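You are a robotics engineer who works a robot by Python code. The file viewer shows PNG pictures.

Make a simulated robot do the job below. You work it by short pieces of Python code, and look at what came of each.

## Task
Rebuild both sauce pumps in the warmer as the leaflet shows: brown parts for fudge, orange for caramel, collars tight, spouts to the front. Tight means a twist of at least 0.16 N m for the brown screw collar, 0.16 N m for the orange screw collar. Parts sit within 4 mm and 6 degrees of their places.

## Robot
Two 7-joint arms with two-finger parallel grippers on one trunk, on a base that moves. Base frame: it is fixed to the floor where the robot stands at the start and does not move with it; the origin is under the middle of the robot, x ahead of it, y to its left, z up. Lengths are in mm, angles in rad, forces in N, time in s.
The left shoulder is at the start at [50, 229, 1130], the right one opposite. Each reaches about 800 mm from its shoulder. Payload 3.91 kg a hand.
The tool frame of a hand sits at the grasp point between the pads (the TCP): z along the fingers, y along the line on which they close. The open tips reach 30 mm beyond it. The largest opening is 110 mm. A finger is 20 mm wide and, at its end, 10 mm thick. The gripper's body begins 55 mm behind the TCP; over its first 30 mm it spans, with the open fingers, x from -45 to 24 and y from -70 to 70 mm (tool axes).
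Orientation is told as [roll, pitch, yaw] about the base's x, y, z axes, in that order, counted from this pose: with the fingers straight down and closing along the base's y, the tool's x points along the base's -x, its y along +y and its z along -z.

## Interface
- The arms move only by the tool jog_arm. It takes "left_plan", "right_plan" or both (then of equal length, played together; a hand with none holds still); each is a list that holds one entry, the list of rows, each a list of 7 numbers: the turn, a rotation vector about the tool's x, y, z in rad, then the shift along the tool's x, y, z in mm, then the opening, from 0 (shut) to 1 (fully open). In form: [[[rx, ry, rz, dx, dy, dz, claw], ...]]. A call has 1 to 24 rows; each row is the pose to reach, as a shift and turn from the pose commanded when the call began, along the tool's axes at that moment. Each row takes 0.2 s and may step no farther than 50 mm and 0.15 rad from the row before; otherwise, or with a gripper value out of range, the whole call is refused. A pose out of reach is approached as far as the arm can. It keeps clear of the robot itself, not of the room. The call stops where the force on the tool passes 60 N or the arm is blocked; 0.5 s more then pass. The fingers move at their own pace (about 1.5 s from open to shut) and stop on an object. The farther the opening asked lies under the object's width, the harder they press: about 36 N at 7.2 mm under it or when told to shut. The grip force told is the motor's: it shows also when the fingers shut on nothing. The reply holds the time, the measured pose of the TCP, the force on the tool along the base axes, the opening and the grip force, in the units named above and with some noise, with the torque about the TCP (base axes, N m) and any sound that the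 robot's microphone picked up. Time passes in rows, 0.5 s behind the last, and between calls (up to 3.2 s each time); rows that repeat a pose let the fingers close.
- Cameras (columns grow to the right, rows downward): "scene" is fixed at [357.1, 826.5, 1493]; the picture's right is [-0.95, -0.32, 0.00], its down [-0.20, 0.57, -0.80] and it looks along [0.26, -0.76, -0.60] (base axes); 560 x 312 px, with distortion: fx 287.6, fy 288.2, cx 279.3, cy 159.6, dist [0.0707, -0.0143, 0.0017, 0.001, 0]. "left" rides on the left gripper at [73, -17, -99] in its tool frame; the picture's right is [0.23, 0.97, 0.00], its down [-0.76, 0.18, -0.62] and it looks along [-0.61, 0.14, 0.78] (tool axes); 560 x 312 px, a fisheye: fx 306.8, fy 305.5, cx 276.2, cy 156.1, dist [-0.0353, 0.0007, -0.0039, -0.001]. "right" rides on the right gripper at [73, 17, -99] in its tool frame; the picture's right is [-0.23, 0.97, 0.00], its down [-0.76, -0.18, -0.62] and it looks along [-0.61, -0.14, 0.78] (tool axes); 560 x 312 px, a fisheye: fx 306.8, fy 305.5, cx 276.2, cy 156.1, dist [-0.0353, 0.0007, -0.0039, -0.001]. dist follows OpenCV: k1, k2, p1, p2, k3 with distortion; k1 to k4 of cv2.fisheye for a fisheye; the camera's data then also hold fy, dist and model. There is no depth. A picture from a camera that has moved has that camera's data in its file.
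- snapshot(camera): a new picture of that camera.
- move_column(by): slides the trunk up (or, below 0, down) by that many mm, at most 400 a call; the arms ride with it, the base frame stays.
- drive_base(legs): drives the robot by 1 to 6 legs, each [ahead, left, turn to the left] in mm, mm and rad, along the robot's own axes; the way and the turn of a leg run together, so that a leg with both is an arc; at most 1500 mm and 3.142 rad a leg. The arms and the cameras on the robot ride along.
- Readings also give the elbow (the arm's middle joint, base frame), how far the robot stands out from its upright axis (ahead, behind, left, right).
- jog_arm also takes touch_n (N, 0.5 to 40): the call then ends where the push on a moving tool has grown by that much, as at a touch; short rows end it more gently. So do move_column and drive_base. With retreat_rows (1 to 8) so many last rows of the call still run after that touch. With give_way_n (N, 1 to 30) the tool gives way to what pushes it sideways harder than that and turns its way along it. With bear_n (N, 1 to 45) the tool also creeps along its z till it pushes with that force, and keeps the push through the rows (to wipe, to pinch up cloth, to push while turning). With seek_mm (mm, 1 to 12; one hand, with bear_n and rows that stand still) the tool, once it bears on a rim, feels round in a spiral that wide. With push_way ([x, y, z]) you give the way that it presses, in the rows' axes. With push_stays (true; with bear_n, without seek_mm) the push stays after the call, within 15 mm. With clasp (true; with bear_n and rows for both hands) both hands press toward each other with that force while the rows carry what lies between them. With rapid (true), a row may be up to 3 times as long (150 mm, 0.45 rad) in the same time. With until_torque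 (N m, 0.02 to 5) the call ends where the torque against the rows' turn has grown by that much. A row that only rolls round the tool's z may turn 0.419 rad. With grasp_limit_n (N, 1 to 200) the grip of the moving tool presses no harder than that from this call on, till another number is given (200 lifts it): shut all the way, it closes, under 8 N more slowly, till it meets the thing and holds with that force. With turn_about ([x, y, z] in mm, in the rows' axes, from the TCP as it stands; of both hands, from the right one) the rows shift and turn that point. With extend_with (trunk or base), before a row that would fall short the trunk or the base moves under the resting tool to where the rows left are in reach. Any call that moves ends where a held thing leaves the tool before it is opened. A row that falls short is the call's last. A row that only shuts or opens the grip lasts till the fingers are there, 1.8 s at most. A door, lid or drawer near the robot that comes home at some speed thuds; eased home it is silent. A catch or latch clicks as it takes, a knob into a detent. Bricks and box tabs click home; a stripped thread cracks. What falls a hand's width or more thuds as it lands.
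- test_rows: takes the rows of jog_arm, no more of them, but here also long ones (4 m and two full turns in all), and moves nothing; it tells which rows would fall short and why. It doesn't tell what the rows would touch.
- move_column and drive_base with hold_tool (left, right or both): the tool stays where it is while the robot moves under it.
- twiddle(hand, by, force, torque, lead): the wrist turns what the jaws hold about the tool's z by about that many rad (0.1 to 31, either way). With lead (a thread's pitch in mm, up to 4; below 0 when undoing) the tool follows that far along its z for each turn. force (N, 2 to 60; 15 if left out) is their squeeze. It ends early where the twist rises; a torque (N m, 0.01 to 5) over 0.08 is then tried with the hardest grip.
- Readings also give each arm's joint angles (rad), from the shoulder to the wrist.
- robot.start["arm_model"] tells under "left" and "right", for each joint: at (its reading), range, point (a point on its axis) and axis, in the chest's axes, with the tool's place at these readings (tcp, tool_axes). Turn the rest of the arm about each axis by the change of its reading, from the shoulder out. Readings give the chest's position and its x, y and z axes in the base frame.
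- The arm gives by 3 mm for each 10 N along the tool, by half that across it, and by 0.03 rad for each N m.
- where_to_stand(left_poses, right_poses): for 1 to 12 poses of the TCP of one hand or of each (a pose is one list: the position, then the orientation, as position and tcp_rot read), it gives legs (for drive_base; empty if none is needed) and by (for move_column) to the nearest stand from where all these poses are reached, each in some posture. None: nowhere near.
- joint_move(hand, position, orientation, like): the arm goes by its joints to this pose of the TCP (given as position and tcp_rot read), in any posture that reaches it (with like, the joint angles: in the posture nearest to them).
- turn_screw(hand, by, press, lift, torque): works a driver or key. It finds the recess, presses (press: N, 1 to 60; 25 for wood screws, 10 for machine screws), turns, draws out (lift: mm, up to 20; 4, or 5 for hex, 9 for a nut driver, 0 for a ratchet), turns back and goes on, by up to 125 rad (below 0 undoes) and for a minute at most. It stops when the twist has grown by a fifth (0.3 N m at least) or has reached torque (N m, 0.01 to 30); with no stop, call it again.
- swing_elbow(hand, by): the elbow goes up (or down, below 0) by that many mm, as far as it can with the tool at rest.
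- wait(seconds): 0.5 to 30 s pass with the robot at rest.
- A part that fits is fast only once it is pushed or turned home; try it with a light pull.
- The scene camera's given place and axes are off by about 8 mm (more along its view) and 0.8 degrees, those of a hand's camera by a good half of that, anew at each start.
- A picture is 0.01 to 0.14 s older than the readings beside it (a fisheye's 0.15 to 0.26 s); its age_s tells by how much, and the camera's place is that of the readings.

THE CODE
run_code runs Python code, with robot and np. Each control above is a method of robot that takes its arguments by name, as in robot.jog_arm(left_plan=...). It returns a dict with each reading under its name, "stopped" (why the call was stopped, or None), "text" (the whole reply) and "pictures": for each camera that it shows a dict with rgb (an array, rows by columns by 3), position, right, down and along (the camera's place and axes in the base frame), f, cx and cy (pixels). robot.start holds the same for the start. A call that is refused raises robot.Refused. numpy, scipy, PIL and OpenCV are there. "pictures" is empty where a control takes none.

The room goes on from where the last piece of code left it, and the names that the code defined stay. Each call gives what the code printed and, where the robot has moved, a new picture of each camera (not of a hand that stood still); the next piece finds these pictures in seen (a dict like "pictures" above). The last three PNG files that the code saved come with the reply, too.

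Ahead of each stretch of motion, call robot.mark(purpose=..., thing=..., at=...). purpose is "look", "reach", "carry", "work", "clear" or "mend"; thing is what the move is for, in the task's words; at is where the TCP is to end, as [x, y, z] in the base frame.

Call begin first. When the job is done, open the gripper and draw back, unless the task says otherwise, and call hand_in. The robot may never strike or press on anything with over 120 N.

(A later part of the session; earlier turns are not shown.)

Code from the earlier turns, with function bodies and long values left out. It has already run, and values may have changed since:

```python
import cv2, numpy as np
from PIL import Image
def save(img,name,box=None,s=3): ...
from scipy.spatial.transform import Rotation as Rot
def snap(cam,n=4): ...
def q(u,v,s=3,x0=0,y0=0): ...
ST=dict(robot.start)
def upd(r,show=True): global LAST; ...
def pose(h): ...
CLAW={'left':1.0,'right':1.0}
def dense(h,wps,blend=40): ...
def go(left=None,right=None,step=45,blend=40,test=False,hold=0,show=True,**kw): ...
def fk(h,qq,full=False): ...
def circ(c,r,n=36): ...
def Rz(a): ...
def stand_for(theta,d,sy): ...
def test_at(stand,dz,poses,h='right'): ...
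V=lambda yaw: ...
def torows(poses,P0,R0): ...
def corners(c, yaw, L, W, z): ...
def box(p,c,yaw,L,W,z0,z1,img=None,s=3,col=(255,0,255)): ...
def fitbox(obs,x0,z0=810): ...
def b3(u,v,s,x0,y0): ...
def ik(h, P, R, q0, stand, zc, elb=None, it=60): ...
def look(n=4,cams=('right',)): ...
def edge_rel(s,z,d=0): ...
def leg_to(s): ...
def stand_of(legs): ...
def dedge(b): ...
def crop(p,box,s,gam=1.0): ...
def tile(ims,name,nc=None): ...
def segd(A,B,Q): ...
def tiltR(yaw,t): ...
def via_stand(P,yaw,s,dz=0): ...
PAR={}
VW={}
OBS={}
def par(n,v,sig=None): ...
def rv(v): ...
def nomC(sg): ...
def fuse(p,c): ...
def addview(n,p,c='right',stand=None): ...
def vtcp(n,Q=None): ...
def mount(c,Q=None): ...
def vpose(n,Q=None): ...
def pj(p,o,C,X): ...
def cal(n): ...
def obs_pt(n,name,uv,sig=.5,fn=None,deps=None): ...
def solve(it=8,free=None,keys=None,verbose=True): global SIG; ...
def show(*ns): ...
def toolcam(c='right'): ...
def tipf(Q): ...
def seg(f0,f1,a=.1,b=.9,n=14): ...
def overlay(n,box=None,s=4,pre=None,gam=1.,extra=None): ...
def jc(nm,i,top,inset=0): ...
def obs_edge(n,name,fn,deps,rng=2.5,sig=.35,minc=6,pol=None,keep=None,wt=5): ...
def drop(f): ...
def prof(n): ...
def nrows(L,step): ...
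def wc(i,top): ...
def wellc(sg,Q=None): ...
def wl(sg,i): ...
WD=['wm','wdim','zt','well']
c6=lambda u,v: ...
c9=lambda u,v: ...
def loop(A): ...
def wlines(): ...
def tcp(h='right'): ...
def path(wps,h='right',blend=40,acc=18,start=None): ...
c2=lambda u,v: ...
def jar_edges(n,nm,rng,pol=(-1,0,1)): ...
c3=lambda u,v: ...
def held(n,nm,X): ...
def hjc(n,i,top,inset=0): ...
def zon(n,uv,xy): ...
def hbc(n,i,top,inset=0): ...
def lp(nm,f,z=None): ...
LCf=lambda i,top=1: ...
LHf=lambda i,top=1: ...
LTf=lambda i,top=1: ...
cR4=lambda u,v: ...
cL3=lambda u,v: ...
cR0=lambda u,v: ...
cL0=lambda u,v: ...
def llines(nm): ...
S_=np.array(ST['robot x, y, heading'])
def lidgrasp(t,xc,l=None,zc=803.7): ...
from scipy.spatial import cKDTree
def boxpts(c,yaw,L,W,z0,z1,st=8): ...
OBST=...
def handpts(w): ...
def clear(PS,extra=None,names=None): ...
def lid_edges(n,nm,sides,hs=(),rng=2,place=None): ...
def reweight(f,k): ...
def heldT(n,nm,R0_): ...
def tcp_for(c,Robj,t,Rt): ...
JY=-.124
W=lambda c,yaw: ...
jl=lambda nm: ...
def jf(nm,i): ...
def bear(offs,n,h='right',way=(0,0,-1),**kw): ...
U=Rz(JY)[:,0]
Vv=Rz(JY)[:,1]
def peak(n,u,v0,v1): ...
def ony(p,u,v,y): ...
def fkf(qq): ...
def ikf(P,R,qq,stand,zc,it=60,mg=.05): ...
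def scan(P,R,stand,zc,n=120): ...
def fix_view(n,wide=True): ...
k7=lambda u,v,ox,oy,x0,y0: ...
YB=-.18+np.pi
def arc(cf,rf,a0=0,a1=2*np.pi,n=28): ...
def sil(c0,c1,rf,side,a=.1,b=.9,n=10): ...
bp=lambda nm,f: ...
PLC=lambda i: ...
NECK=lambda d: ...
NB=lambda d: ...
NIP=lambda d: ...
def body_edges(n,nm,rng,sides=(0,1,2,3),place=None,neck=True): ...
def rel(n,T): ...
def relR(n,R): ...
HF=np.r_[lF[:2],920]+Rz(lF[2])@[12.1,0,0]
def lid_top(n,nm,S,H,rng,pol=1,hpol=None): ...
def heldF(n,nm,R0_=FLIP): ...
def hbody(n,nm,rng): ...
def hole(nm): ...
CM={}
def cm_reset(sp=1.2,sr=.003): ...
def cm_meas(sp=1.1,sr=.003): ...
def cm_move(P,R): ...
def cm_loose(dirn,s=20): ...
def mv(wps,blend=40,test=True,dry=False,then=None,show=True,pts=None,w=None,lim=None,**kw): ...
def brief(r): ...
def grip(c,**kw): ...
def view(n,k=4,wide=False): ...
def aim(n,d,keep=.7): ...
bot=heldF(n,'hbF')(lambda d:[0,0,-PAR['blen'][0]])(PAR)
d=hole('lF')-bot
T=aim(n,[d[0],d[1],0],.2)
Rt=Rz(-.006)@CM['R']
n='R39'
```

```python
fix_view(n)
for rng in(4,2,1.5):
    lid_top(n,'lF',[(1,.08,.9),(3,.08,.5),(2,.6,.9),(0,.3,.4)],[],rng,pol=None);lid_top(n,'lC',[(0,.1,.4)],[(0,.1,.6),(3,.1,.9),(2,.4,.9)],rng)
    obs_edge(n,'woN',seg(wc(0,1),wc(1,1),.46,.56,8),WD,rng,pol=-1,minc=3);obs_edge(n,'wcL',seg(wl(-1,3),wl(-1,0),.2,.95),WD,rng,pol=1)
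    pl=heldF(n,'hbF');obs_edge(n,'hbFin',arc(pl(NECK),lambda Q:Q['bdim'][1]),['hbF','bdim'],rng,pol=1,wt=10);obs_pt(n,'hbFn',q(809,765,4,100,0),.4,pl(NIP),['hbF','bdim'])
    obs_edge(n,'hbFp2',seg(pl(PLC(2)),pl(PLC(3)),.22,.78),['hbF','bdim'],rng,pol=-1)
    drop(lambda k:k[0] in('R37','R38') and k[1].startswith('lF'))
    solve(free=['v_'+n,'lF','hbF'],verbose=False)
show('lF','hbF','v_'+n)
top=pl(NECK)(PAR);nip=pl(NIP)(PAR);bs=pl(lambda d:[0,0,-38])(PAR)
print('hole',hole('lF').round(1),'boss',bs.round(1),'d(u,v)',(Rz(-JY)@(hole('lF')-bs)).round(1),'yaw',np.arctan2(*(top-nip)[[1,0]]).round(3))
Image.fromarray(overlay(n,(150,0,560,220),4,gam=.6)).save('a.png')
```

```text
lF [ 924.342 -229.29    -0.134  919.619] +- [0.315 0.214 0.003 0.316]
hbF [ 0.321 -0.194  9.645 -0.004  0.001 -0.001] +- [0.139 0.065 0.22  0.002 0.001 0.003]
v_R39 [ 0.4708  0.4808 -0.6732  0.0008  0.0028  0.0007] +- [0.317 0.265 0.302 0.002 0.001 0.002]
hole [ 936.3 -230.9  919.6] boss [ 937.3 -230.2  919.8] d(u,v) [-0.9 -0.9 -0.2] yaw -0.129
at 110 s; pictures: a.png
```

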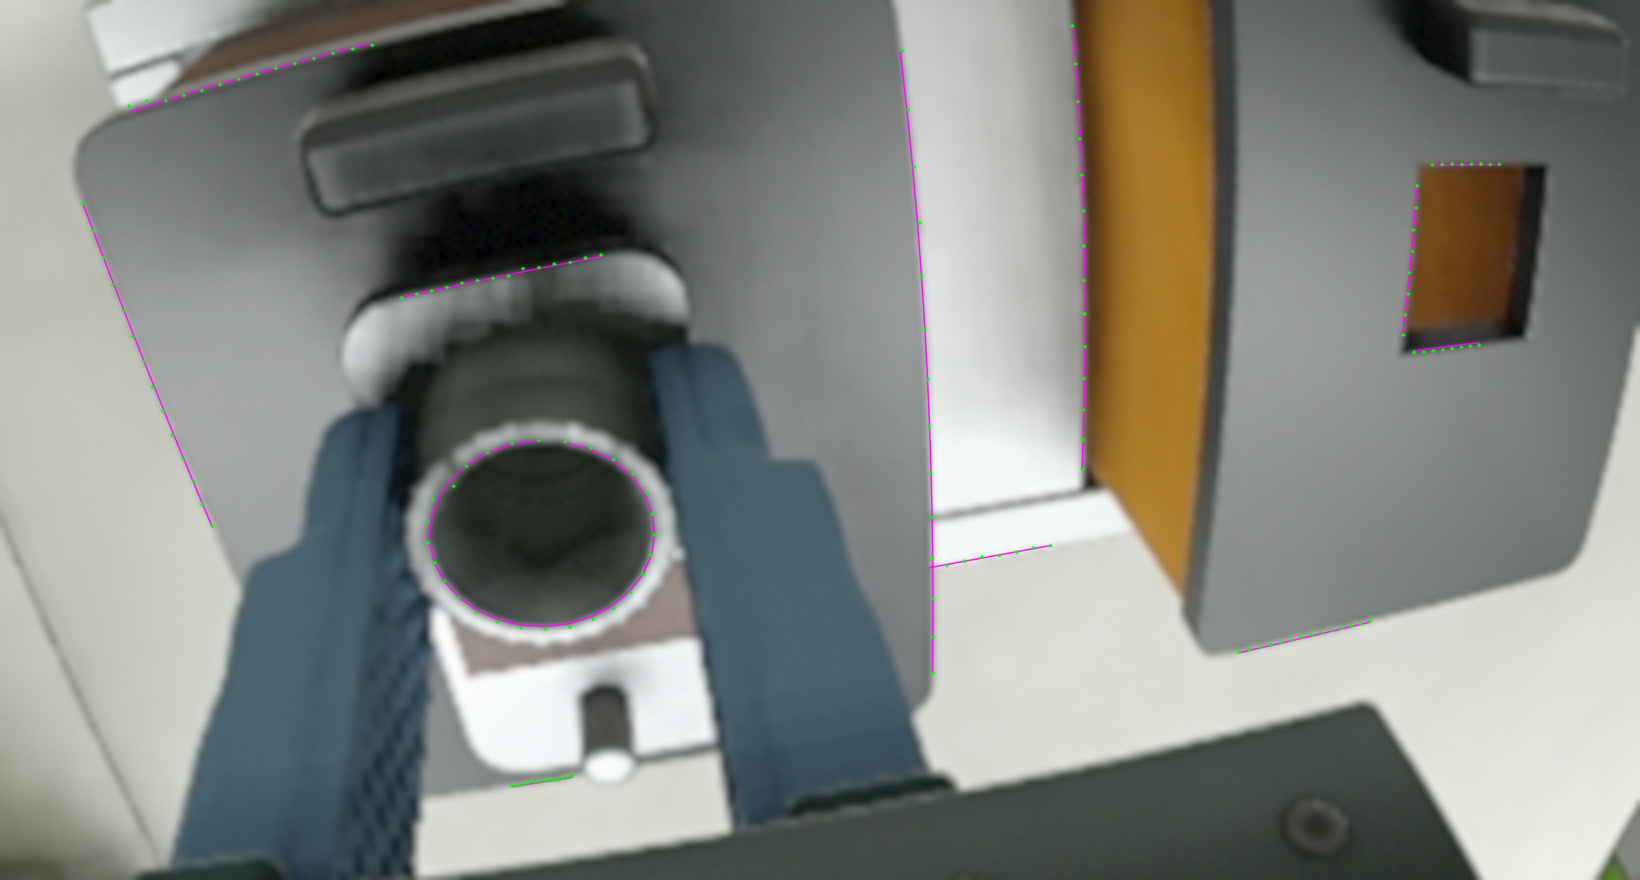

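```python
def bear(offs,n,way=(0,0,-1),rots=None,**kw):
    P,R=CM['P'],CM['R'];P0=tcp()[0];rows=[[*(map(float,R.T@np.array(rots[i])) if rots is not None else (0,0,0)),*map(float,R.T@np.array(o,float)),CLAW['right']] for i,o in enumerate(offs)]
    r=upd(robot.jog_arm(right_plan=[rows],bear_n=n,push_way=[float(x) for x in R.T@np.array(way,float)],**kw),False);brief(r)
    cm_move(P+np.array(offs[-1],float),R if rots is None else rv(rots[-1])@R);cm_loose(way,30)
    if kw.get('seek_mm'): CM['C'][:3,:3]+=25*np.eye(3)
    cm_meas(1.5,.005);print('   moved',(tcp()[0]-P0).round(1),'mean F',r.get('right_mean force'));return r
dd=-1.1*U-1.0*Vv
r=bear([dd*min(k+1,4)/4 for k in range(10)],5)
```

```text
t=112.0 p=[937.3, -231.4, 968.5] rot=[-0.001, 0.002, 3.01] F=[0.2, 1.3, 3.8] M=[0.11, 0.0, -0.03] w=28.5 g=36.2
   q=[-0.705, 1.543, 0.7, 1.19, -1.588, 1.557, 0.365] el=[639.0, -283.5, 1163.6]
   moved [-0.2 -0.2  0. ] mean F [0.61, 0.91, 3.39]
at 112 s; pictures: scene
```

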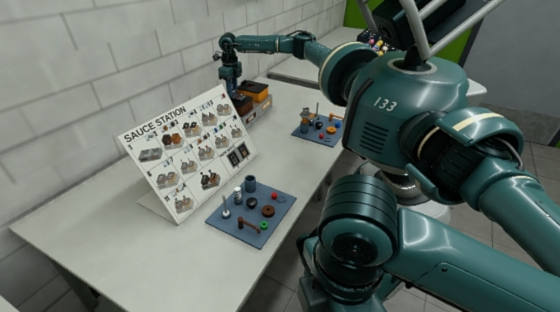

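```python
r=bear([[0,0,0]]*2,8,seek_mm=3)
n='R40';view(n);save(VW[n]['p']['rgb'][:230,100:520],'a.png',None,3)
```

```text
t=115.7 p=[936.7, -230.9, 960.1] rot=[0.007, 0.003, 3.014] F=[-0.4, 0.8, 0.0] M=[0.01, -0.02, -0.04] w=28.5 g=36.6
   q=[-0.707, 1.545, 0.675, 1.194, -1.585, 1.532, 0.368] el=[639.5, -282.5, 1161.1] 
   STOP: stopped in row 2 (right hand): it sank and bears again, or is held from two sides; the commanded pose is now t 
   the right tool went since the first touch: [0.1, 0.1, -7.9]
   moved [-0.1  0.3 -8. ] mean F [0.34, -0.11, 4.87]
at 116 s; pictures: scene, right, a.png
```

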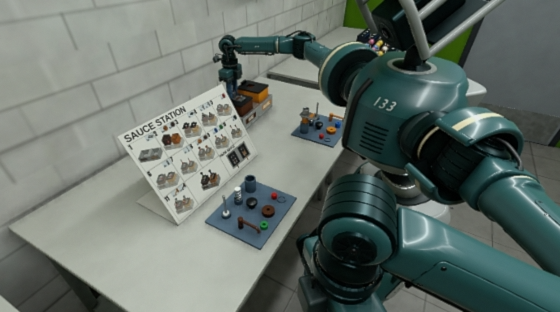

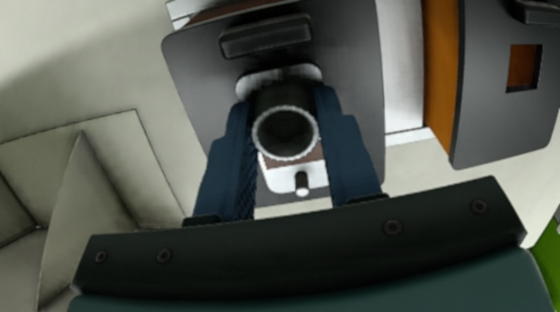

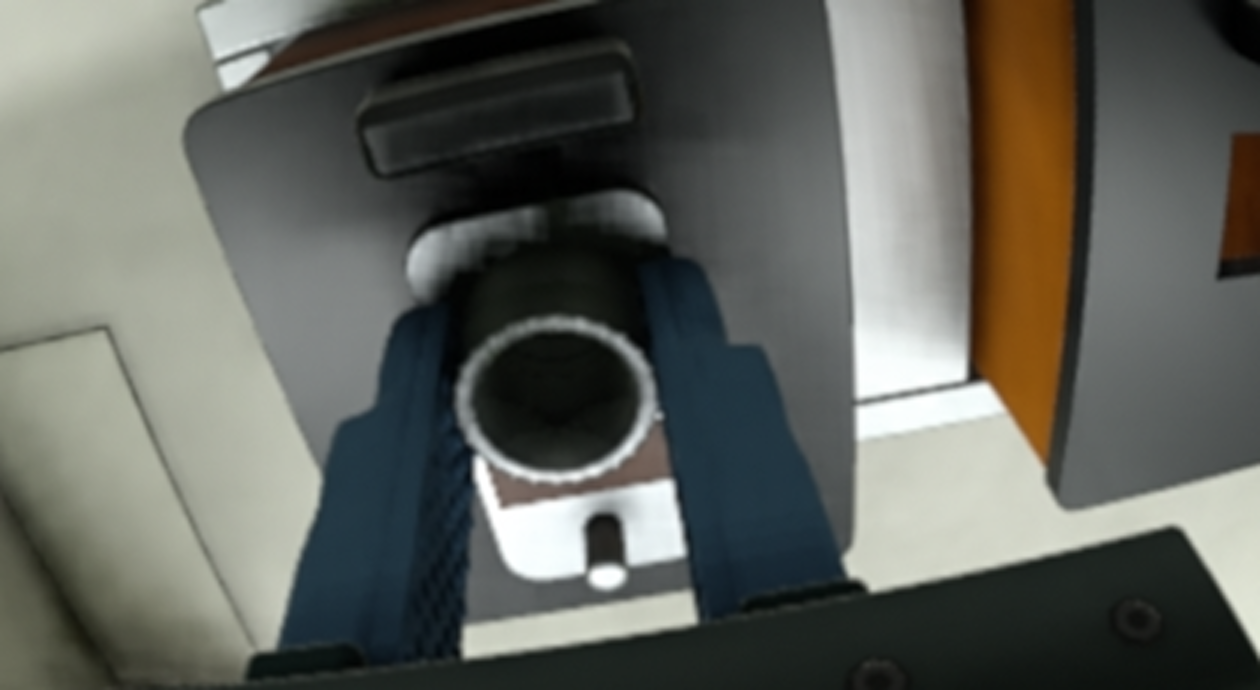

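```python
cm_reset()
def toA(P,R,dl,dz=0):
    c=np.r_[ST['robot x, y, heading'][:2],0];return Rz(-dl)@(np.array(P,float)-c)+c-[0,0,dz],Rz(-dl)@R
parts=dict(body=(603,-247,930,1065),red=(520,-218,833,930),spring=(590,-310,870,990),plunger=(580,-370,915,1030),collar=(491,-283,835,950),blue=(471,-339,840,950),knob=(550,-295,845,950),spout=(510,-385,855,950))
for dl in(-.4,-.55,-.7):
    out=[]
    for k,(x,y,z,zu) in parts.items():
        rows=[([937,-231,1040],V(3.01))]+[toA([x,y,zz],V(2.96),dl,-25) for zz in(zu,z,zu)]+[([917,-381,1060],V(3.01))]
        t=robot.test_rows(right_plan=[torows([(*r,1.) for r in rows],CM['P'],CM['R'])])['text'];out.append((k,'ok' if 'every' in t else t[28:110]))
    print(dl,out)
    sB=S_+[0,0,dl]
    for k,(x,y,z,zu) in parts.items():
        print('   ',k,[ikf([x,y,zz],V(2.96),[1.5,1.8,-1.6,2,-1.5,1.5,0],sB,1145,mg=0)[0][[1,3,5,6]].round(2).tolist() for zz in(z,zu)],toA([x,y,0],np.eye(3),dl)[0][:2].round())
```

```text
-0.4 [('body', ' row 4, 5 (row 4: joint 1, 6 at its end (1 is at the shoulder); short by 5.0 mm an'), ('red', ' row 2, 3, 4 (row 2: joint 4 at its end (1 is at the shoulder); short by 35.0 mm a'), ('spring', 'ok'), ('plunger', ' row 4 (row 4: joint 1, 6 at its end (1 is at the shoulder); short by 4.0 mm and 0'), ('collar', ' row 2, 4 (row 2: joint 4, 6 at its end (1 is at the shoulder); short by 4.0 mm an'), ('blue', 'ok'), ('knob', 'ok'), ('spout', 'ok')]
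    body [[1.94, 2.33, 1.46, 0.81], [1.86, 2.25, 1.93, 0.86]] [718. -88.]
    red [[1.99, 2.51, 1.1, 1.03], [2.15, 2.51, 1.6, 0.79]] [630. -94.]
    spring [[2.03, 2.18, 1.23, 0.58], [2.08, 2.22, 1.67, 0.55]] [ 730. -151.]
    plunger [[2.15, 2.07, 1.39, 0.33], [2.13, 2.04, 1.82, 0.34]] [ 744. -211.]
    collar [[2.26, 2.42, 1.05, 0.65], [2.45, 2.51, 1.51, 0.48]] [ 629. -165.]
    blue [[2.41, 2.3, 1.06, 0.34], [2.57, 2.38, 1.45, 0.23]] [ 632. -224.]
    knob [[2.1, 2.29, 1.12, 0.65], [2.22, 2.37, 1.51, 0.56]] [ 688. -153.]
    spout [[2.32, 2.11, 1.14, 0.22], [2.41, 2.17, 1.5, 0.17]] [ 686. -252.]
-0.55 [('body', 'ok'), ('red', ' row 2, 3, 4 (row 2: joint 4 at its end (1 is at the shoulder); short by 16.0 mm a'), ('spring', 'ok'), ('plunger', 'ok'), ('collar', 'ok'), ('blue', 'ok'), ('knob', 'ok'), ('spout', 'ok')]
    body [[1.66, 2.25, 1.49, 0.86], [1.59, 2.18, 1.9, 0.9]] [743. -19.]
    red [[1.73, 2.45, 1.18, 1.07], [1.84, 2.51, 1.52, 0.94]] [657. -38.]
    spring [[1.76, 2.12, 1.28, 0.64], [1.81, 2.15, 1.67, 0.62]] [765. -80.]
    plunger [[1.89, 2.02, 1.42, 0.4], [1.87, 2.0, 1.81, 0.41]] [ 788. -136.]
    collar [[1.99, 2.39, 1.11, 0.74], [2.14, 2.5, 1.52, 0.62]] [ 666. -108.]
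    blue [[2.14, 2.29, 1.09, 0.45], [2.28, 2.37, 1.51, 0.36]] [ 679. -166.]
    knob [[1.84, 2.24, 1.18, 0.71], [1.93, 2.31, 1.53, 0.65]] [723. -88.]
    spout [[2.06, 2.09, 1.17, 0.31], [2.15, 2.15, 1.52, 0.27]] [ 736. -185.]
-0.7 [('body', 'ok'), ('red', 'ok'), ('spring', 'ok'), ('plunger', 'ok'), ('collar', 'ok'), ('blue', 'ok'), ('knob', 'ok'), ('spout', 'ok')]
    body [[1.39, 2.14, 1.51, 0.87], [1.33, 2.08, 1.88, 0.9]] [758.  53.]
    red [[1.48, 2.37, 1.24, 1.08], [1.56, 2.47, 1.5, 1.02]] [676.  22.]
    spring [[1.5, 2.03, 1.32, 0.66], [1.53, 2.07, 1.68, 0.65]] [788.  -3.]
    plunger [[1.62, 1.94, 1.44, 0.44], [1.6, 1.92, 1.8, 0.45]] [819. -56.]
    collar [[1.73, 2.33, 1.18, 0.79], [1.84, 2.43, 1.54, 0.71]] [695. -46.]
    blue [[1.88, 2.24, 1.15, 0.52], [1.99, 2.33, 1.53, 0.45]] [ 716. -102.]
    knob [[1.58, 2.16, 1.24, 0.74], [1.65, 2.23, 1.55, 0.7]] [748. -18.]
    spout [[1.81, 2.04, 1.22, 0.37], [1.87, 2.1, 1.54, 0.34]] [ 776. -112.]
at 116 s; pictures: scene
```

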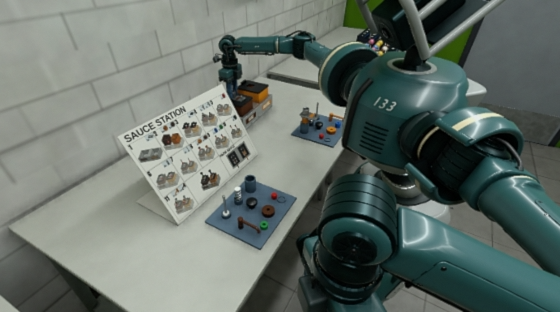

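```python
SA=np.array([268.9,115.1,.635])
def inframe(P,R,s,dz=0):
    """the pose, at the present stand, that becomes (P,R) once the base is at stand s (and the trunk moved by dz)."""
    b=np.array(ST['robot x, y, heading']);Z=Rz(b[2]-s[2]);return Z@(np.array(P,float)-[s[0],s[1],dz])+[b[0],b[1],0],Z@R
for back,dl in((135,-.27),(110,-.3),(150,-.2)):
    sB=SA+[-back*np.cos(.18),back*np.sin(.18),dl];out=[]
    for k,(x,y,z,zu) in parts.items():
        rows=[([937,-231,1040],V(3.01))]+[inframe([x,y,zz],V(2.96),sB,-25) for zz in(zu,z,zu)]+[([917,-381,1060],V(3.01))]
        t=robot.test_rows(right_plan=[torows([(*r,1.) for r in rows],CM['P'],CM['R'])])['text'];out.append((k,'ok' if 'every' in t else t[28:110]))
    print(sB.round(2),out)
    for k,(x,y,z,zu) in parts.items():
        print('   ',k,[ikf([x,y,zz],V(2.96),[1.5,1.8,-1.6,2,-1.5,1.5,0],sB,1145,mg=0)[0][[1,3,5,6]].round(2).tolist() for zz in(z,zu)],inframe([x,y,0],np.eye(3),sB)[0][:2].round())
```

```text
[136.08 139.27   0.36] [('body', 'ok'), ('red', 'ok'), ('spring', 'ok'), ('plunger', 'ok'), ('collar', 'ok'), ('blue', 'ok'), ('knob', 'ok'), ('spout', 'ok')]
    body [[1.8, 1.89, 1.48, 0.64], [1.74, 1.83, 1.93, 0.65]] [ 822. -133.]
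    red [[1.9, 2.15, 1.12, 0.84], [2.01, 2.24, 1.46, 0.77]] [ 734. -127.]
    spring [[1.86, 1.75, 1.26, 0.44], [1.9, 1.79, 1.67, 0.44]] [ 826. -197.]
    plunger [[1.94, 1.64, 1.41, 0.24], [1.92, 1.61, 1.8, 0.24]] [ 833. -257.]
    collar [[2.08, 2.09, 1.09, 0.57], [2.21, 2.17, 1.51, 0.51]] [ 724. -197.]
    blue [[2.2, 1.98, 1.1, 0.34], [2.31, 2.05, 1.51, 0.29]] [ 719. -257.]
    knob [[1.94, 1.9, 1.16, 0.52], [2.02, 1.96, 1.53, 0.49]] [ 784. -193.]
    spout [[2.1, 1.75, 1.19, 0.18], [2.18, 1.8, 1.52, 0.17]] [ 769. -290.]
[160.68 134.79   0.34] [('body', 'ok'), ('red', 'ok'), ('spring', 'ok'), ('plunger', 'ok'), ('collar', 'ok'), ('blue', 'ok'), ('knob', 'ok'), ('spout', 'ok')]
    body [[1.82, 1.98, 1.48, 0.68], [1.75, 1.91, 1.93, 0.7]] [ 804. -119.]
    red [[1.91, 2.22, 1.12, 0.88], [2.03, 2.31, 1.46, 0.8]] [ 717. -116.]
    spring [[1.88, 1.84, 1.26, 0.48], [1.92, 1.87, 1.67, 0.47]] [ 811. -183.]
    plunger [[1.97, 1.72, 1.41, 0.27], [1.95, 1.7, 1.81, 0.27]] [ 819. -243.]
    collar [[2.1, 2.15, 1.09, 0.6], [2.24, 2.24, 1.51, 0.52]] [ 708. -186.]
    blue [[2.22, 2.05, 1.1, 0.35], [2.34, 2.12, 1.51, 0.3]] [ 705. -246.]
    knob [[1.96, 1.98, 1.15, 0.55], [2.04, 2.05, 1.53, 0.52]] [ 768. -180.]
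    spout [[2.13, 1.83, 1.18, 0.2], [2.21, 1.88, 1.52, 0.19]] [ 756. -278.]
[121.32 141.95   0.44] [('body', 'ok'), ('red', 'ok'), ('spring', 'ok'), ('plunger', 'ok'), ('collar', 'ok'), ('blue', 'ok'), ('knob', 'ok'), ('spout', 'ok')]
    body [[1.88, 1.86, 1.47, 0.6], [1.82, 1.8, 1.93, 0.61]] [ 818. -170.]
    red [[1.98, 2.12, 1.11, 0.79], [2.1, 2.21, 1.45, 0.73]] [ 731. -158.]
    spring [[1.93, 1.71, 1.26, 0.4], [1.97, 1.75, 1.67, 0.4]] [ 818. -235.]
    plunger [[2.01, 1.59, 1.41, 0.2], [1.99, 1.57, 1.8, 0.2]] [ 820. -296.]
    collar [[2.16, 2.05, 1.08, 0.53], [2.28, 2.13, 1.51, 0.47]] [ 716. -228.]
    blue [[2.27, 1.94, 1.11, 0.29], [2.37, 2.01, 1.5, 0.26]] [ 707. -287.]
    knob [[2.01, 1.86, 1.15, 0.47], [2.09, 1.93, 1.52, 0.45]] [ 776. -228.]
    spout [[2.17, 1.7, 1.19, 0.14], [2.24, 1.76, 1.51, 0.13]] [ 755. -324.]
at 116 s; pictures: scene
```

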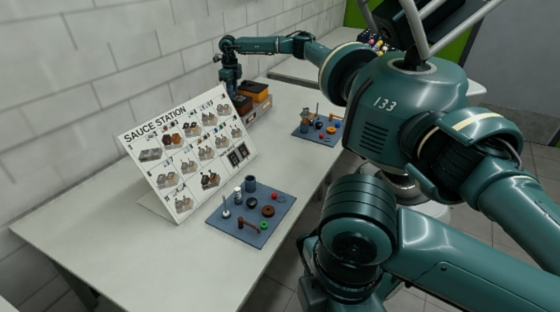

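```python
SB=np.array([140,138.5,.40])
def drive(s):
    b0=np.array(ST['robot x, y, heading']);z0=ST['chest position'][2]
    r=upd(robot.drive_base(legs=[leg_to(s)]),False);b=np.array(ST['robot x, y, heading']);brief(r);print('   base',b)
    if r['stopped']: cm_reset();return r
    Z=Rz(b[2]-b0[2]);CM['P']=Z@(CM['P']-[b0[0],b0[1],0])+[b[0],b[1],0];CM['R']=Z@CM['R'];CM['C']+=np.diag([.6**2]*3+[.0003**2]*2+[.001**2]);print('   off',cm_meas().round(3));return r
OBST['pumpF']=boxpts(HF,0,30,30,920,950)
P=CM['P'].copy()
robot.mark(purpose='clear',thing='fudge pump body',at=(P+[0,0,45]).round().tolist())
grip(.42)
n='R41';view(n)
robot.mark(purpose='reach',thing='caramel pump body',at=[603,-247,930])
Ph,Rh=inframe([618,-249,985],V(YB),SB,-25)
mv([(P+[0,0,50],None,None,30),(Ph,Rh,.5)],blend=25)
n='R42';view(n)
r=upd(robot.move_column(by=-25),False);CM['P'][2]-=25;CM['C'][2,2]+=4;brief(r);print(ST['chest position'],cm_meas().round(3))
drive(SB)
n='R43';view(n);tile([crop(VW[k]['p'],(0,0,560,230),3) for k in('R42','R43')],'a.png',1)
```

```text
grip w 46.3 g 0.0 F [-0.7, -0.3, 0.2] 
t=118.4 p=[823.1, -150.2, 1010.7] rot=[0.005, -0.001, -3.088] F=[-0.2, -0.4, -0.3] M=[-0.02, -0.03, -0.01] w=54.8 g=0.1
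   q=[-0.651, 1.243, 0.984, 1.864, -1.745, 1.936, 0.599] el=[586.3, -306.9, 1096.0]
   rows 8 off [-0.8  0.2  0.4] [-0.004  0.002 -0.002]
t=119.4 p=[824.5, -149.5, 986.8] rot=[0.005, -0.001, -3.088] F=[-0.7, 0.2, -0.3] M=[0.04, -0.01, -0.01] w=54.8 g=0.0
   q=[-0.672, 1.25, 0.995, 1.861, -1.738, 1.923, 0.599] el=[586.9, -307.8, 1074.5]
[268.6, 113.8, 1146.4] [ 0.79  -0.204  0.824 -0.002  0.    -0.   ]
t=121.1 p=[620.6, -252.8, 985.2] rot=[0.003, -0.001, 2.958] F=[-0.6, -0.7, 0.6] M=[0.03, 0.0, -0.02] w=54.8 g=0.0
   q=[-0.672, 1.25, 0.995, 1.861, -1.738, 1.923, 0.599] el=[354.1, -346.9, 1074.5]
   base [139.9   138.4     0.399]
   off [ 3.522e+00 -2.305e+00 -3.940e-01 -0.000e+00 -0.000e+00 -1.000e-03]
at 121 s; pictures: scene, right, left, a.png
```

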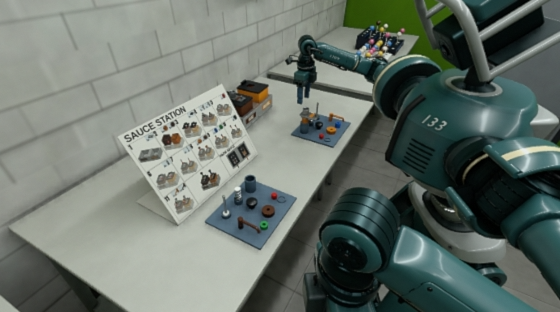

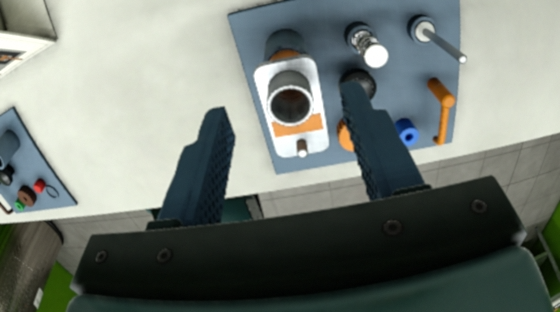

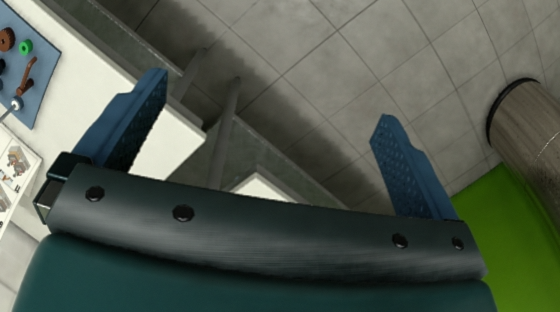

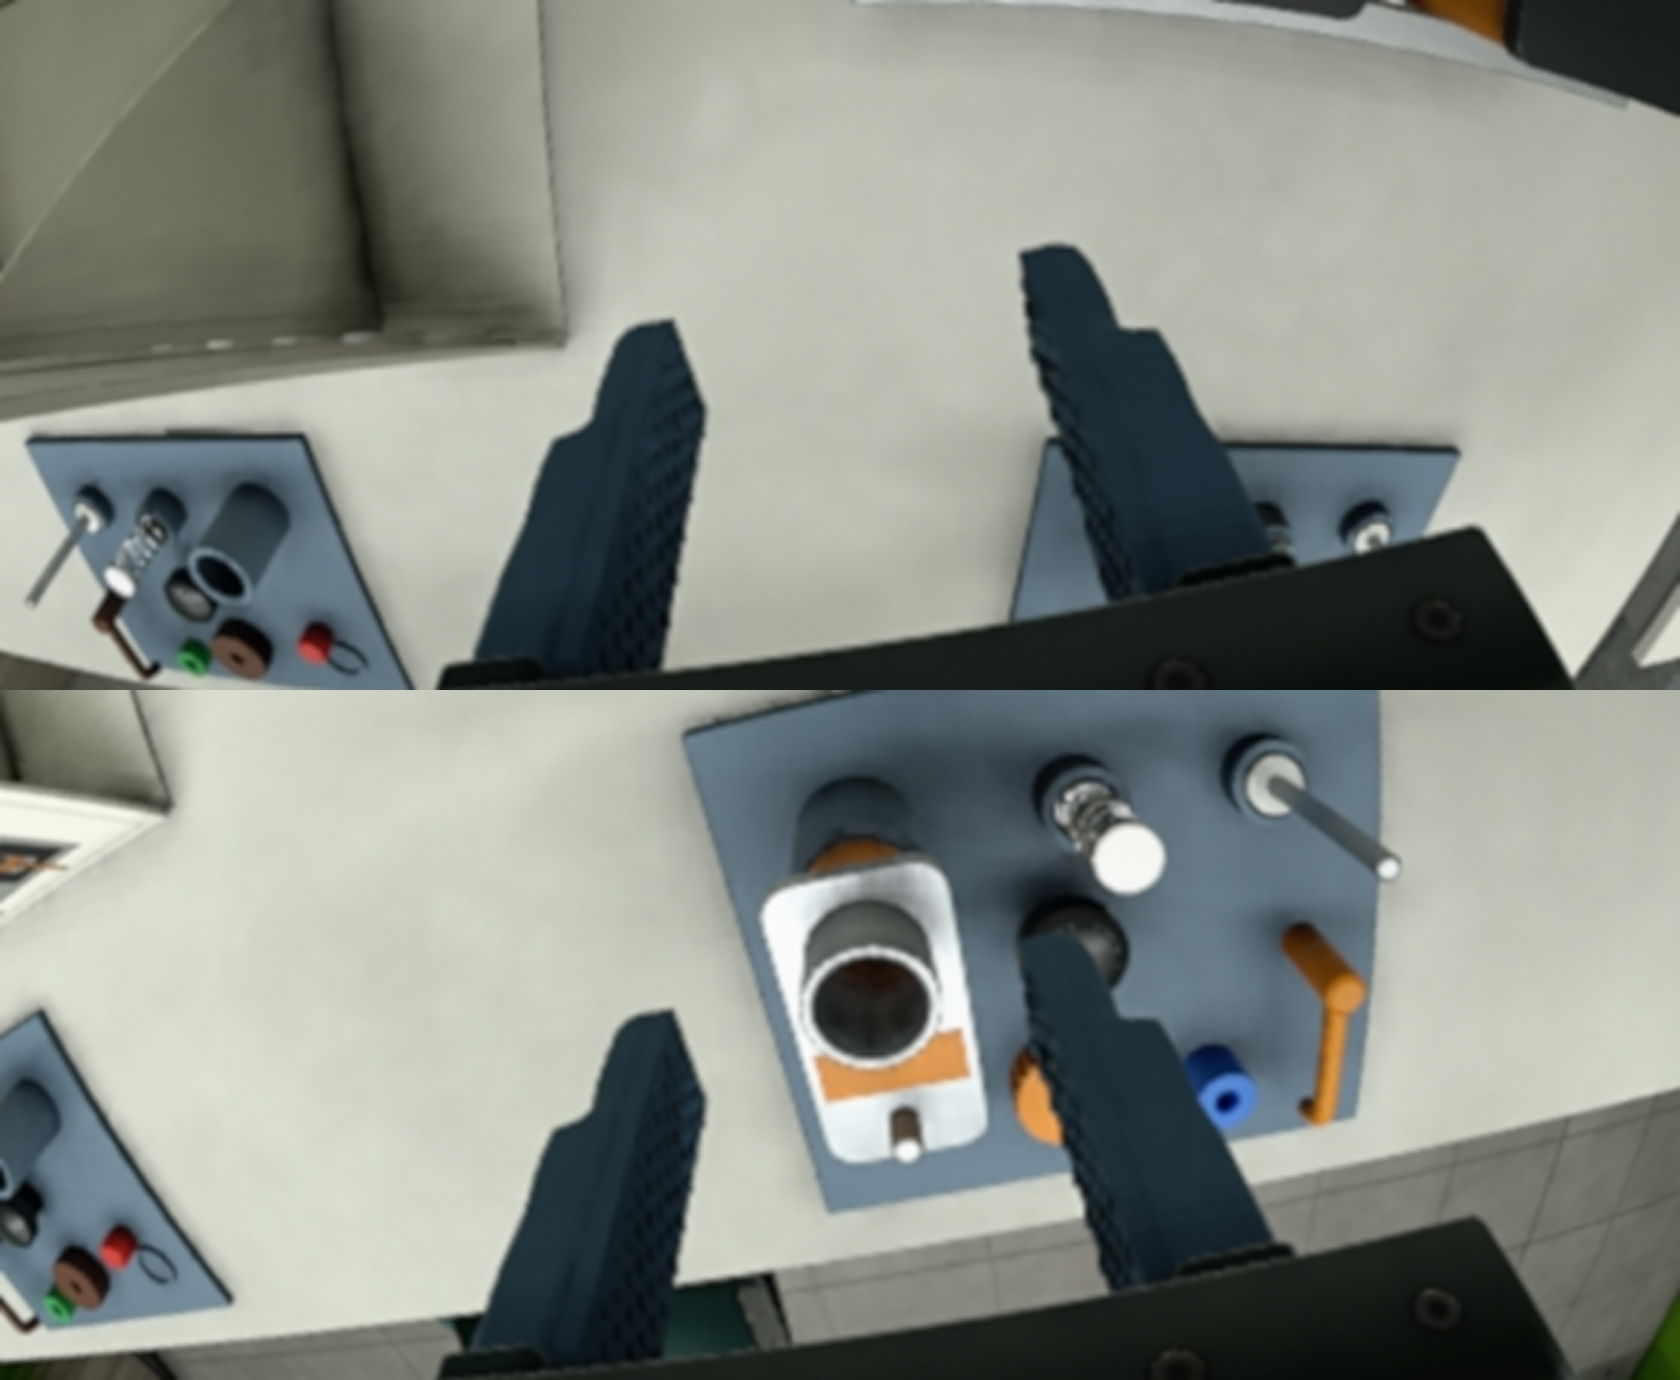

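```python
import inspect
print(PAR['bdim'],PAR['blen'],PAR['bF'],PAR['hbF'])
par('bC',[603,-247,-.18,919.5],[20,20,.3,1.5])
obs_pt('R43','bCnip',q(907,461),.5,bp('bC',NIP),['bC','bdim'])
obs_pt('R43','bCneck',q(871,316),1.5,bp('bC',NECK),['bC','bdim'])
solve(free=['bC'],verbose=False);print(PAR['bC'])
for rng in (4,2.5,1.5):
    body_edges('R43','bC',rng);solve(free=['bC'],verbose=False);print(PAR['bC'])
save(overlay('R43',None,6,'bC'),'a.png')
save(crop(VW['R43']['p'],(0,0,560,312),3,1.),'b.png')
```

```text
[14.32029403 12.00810332 23.66359303 20.98716577 57.83438674 41.8900176
 45.61917788 13.35240848] [115.20010509  13.96447942] [ 6.80291428e+02  1.74976253e+02 -1.80872929e-01  9.18918172e+02] [ 3.21066653e-01 -1.94112612e-01  9.64522793e+00 -3.67887652e-03
  5.30361808e-04 -1.09845196e-03]
[ 6.03421800e+02 -2.48810758e+02 -1.84364823e-01  9.19833871e+02]
[ 6.03490532e+02 -2.48737850e+02 -1.80304165e-01  9.19465825e+02]
[ 6.03488197e+02 -2.48742769e+02 -1.80880926e-01  9.19446924e+02]
[ 6.03473474e+02 -2.48733092e+02 -1.80504617e-01  9.19411407e+02]
at 121 s; pictures: none, as the robot has not moved
```

View b.png

```text
The path b.png is not an absolute path, it should start with `/`. Maybe you meant /b.png?
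```

```python
import os; print(os.getcwd())
print(vtcp('R43'),tcp())
```

```text
/workdir/runs/start0
(array([ 621.03384884, -251.54881513,  985.47957703]), array([[ 0.98319619, -0.18254308, -0.00180873],
       [-0.18254727, -0.98319388, -0.00250608],
       [-0.00132086,  0.00279415, -0.99999522]])) (array([ 620.96866939, -251.7226576 ,  985.43716453]), array([[ 0.98328629, -0.18206002, -0.00148797],
       [-0.18206325, -0.98328378, -0.00244466],
       [-0.00101803,  0.0026747 , -0.9999959 ]]))
at 121 s; pictures: none, as the robot has not moved
```

```python
save(overlay('R43',None,6,'bC'),'a.png',s=1)
save(crop(VW['R43']['p'],(0,0,560,312),3,1.),'b.png',s=1)
```

```text
at 121 s; pictures: a.png, b.png
```

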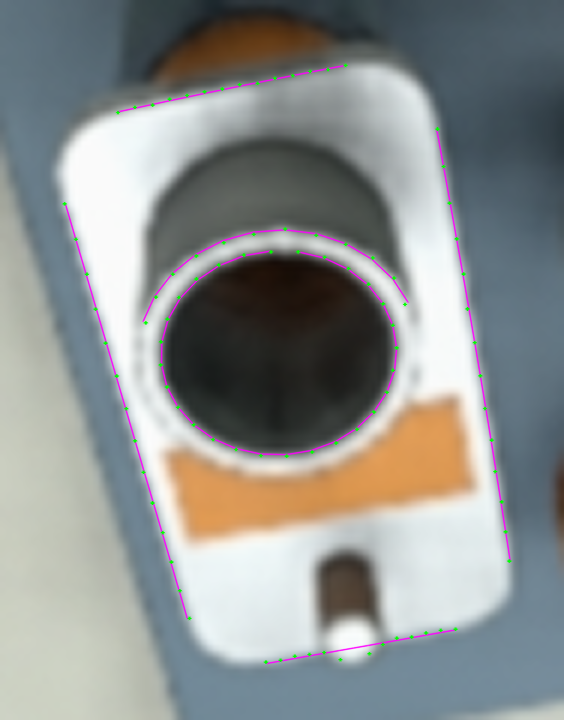

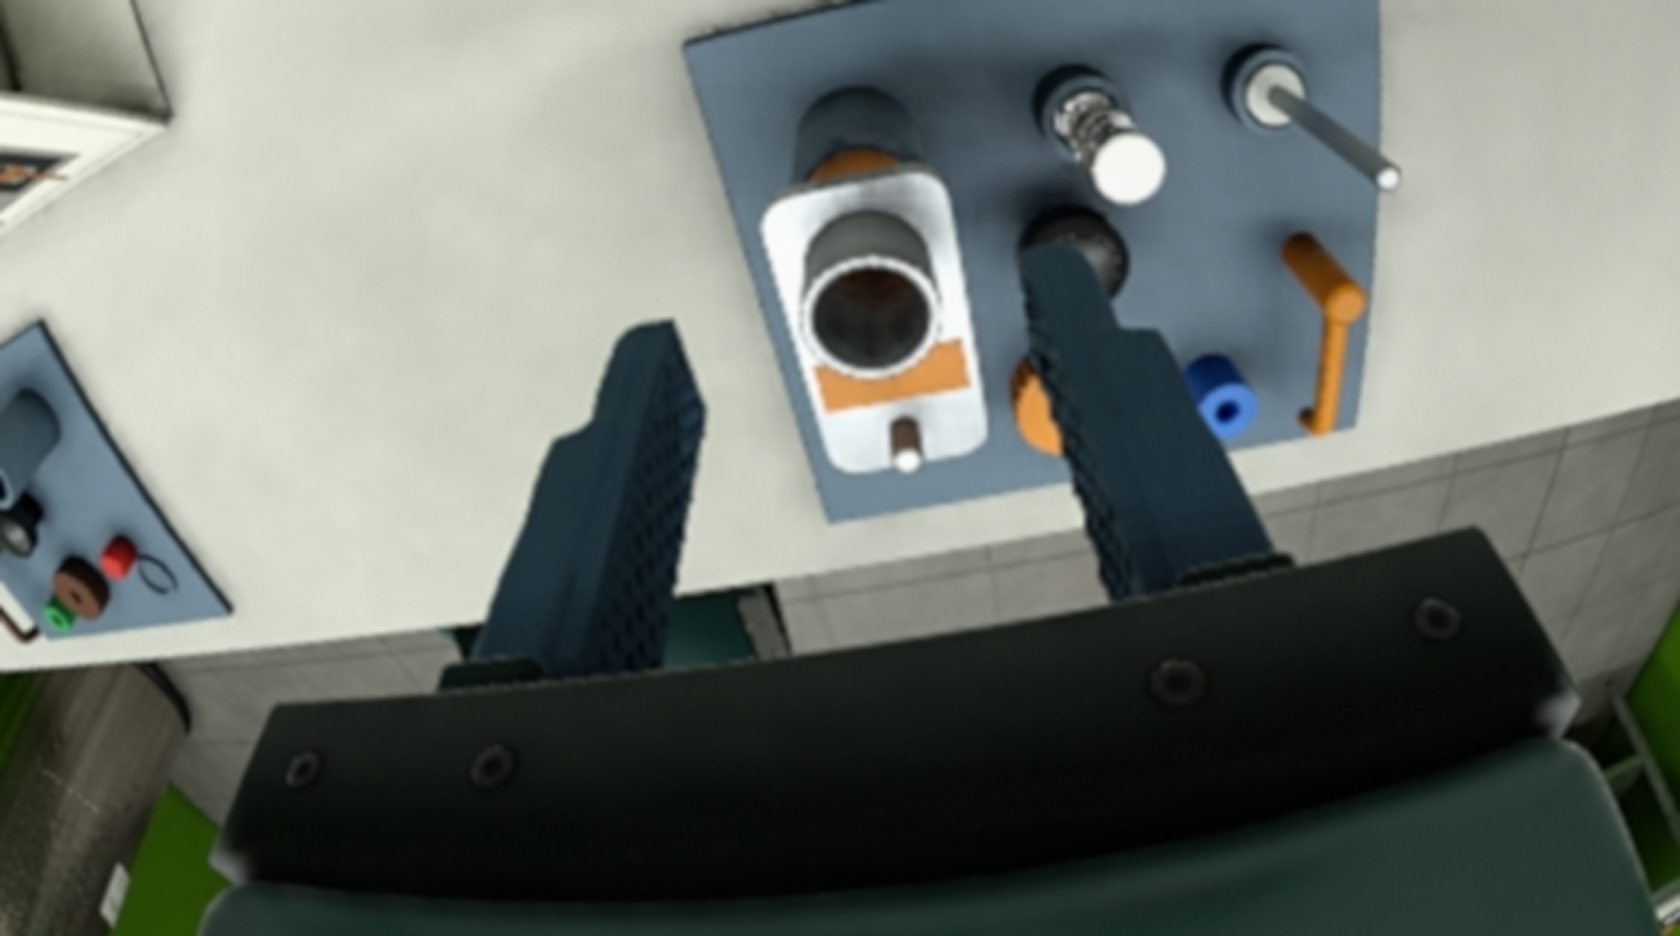

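```python
print(list(VW.keys()))
ims=[crop(VW[n]['p'],(0,0,560,312),1.7,1.) for n in ['R35','R36','R42','R29']]
tile(ims,'a.png',2)
ims=[crop(VW[n]['p'],(0,0,560,312),1.7,1.) for n in ['R4','R5','R6','R7']]
tile(ims,'b.png',2)
ims=[crop(VW[n]['p'],(0,0,560,312),1.7,1.) for n in ['R0','R14','R15','R8']]
tile(ims,'c.png',2)
```

```text
['R0', 'R1', 'R2', 'R3', 'R4', 'R5', 'R6', 'R7', 'L0', 'L1', 'L3', 'S0', 'L2', 'R8', 'R11', 'R10', 'R12', 'R13', 'R14', 'R15', 'R16', 'R17', 'R18', 'R19', 'R21', 'R22', 'R23', 'R24', 'R25', 'R26', 'R27', 'S3', 'R28', 'R29', 'R30', 'R31', 'R32', 'R33', 'R34', 'R35', 'R36', 'R37', 'R38', 'R39', 'R40', 'R41', 'R42', 'R43']
at 121 s; pictures: a.png, b.png, c.png
```

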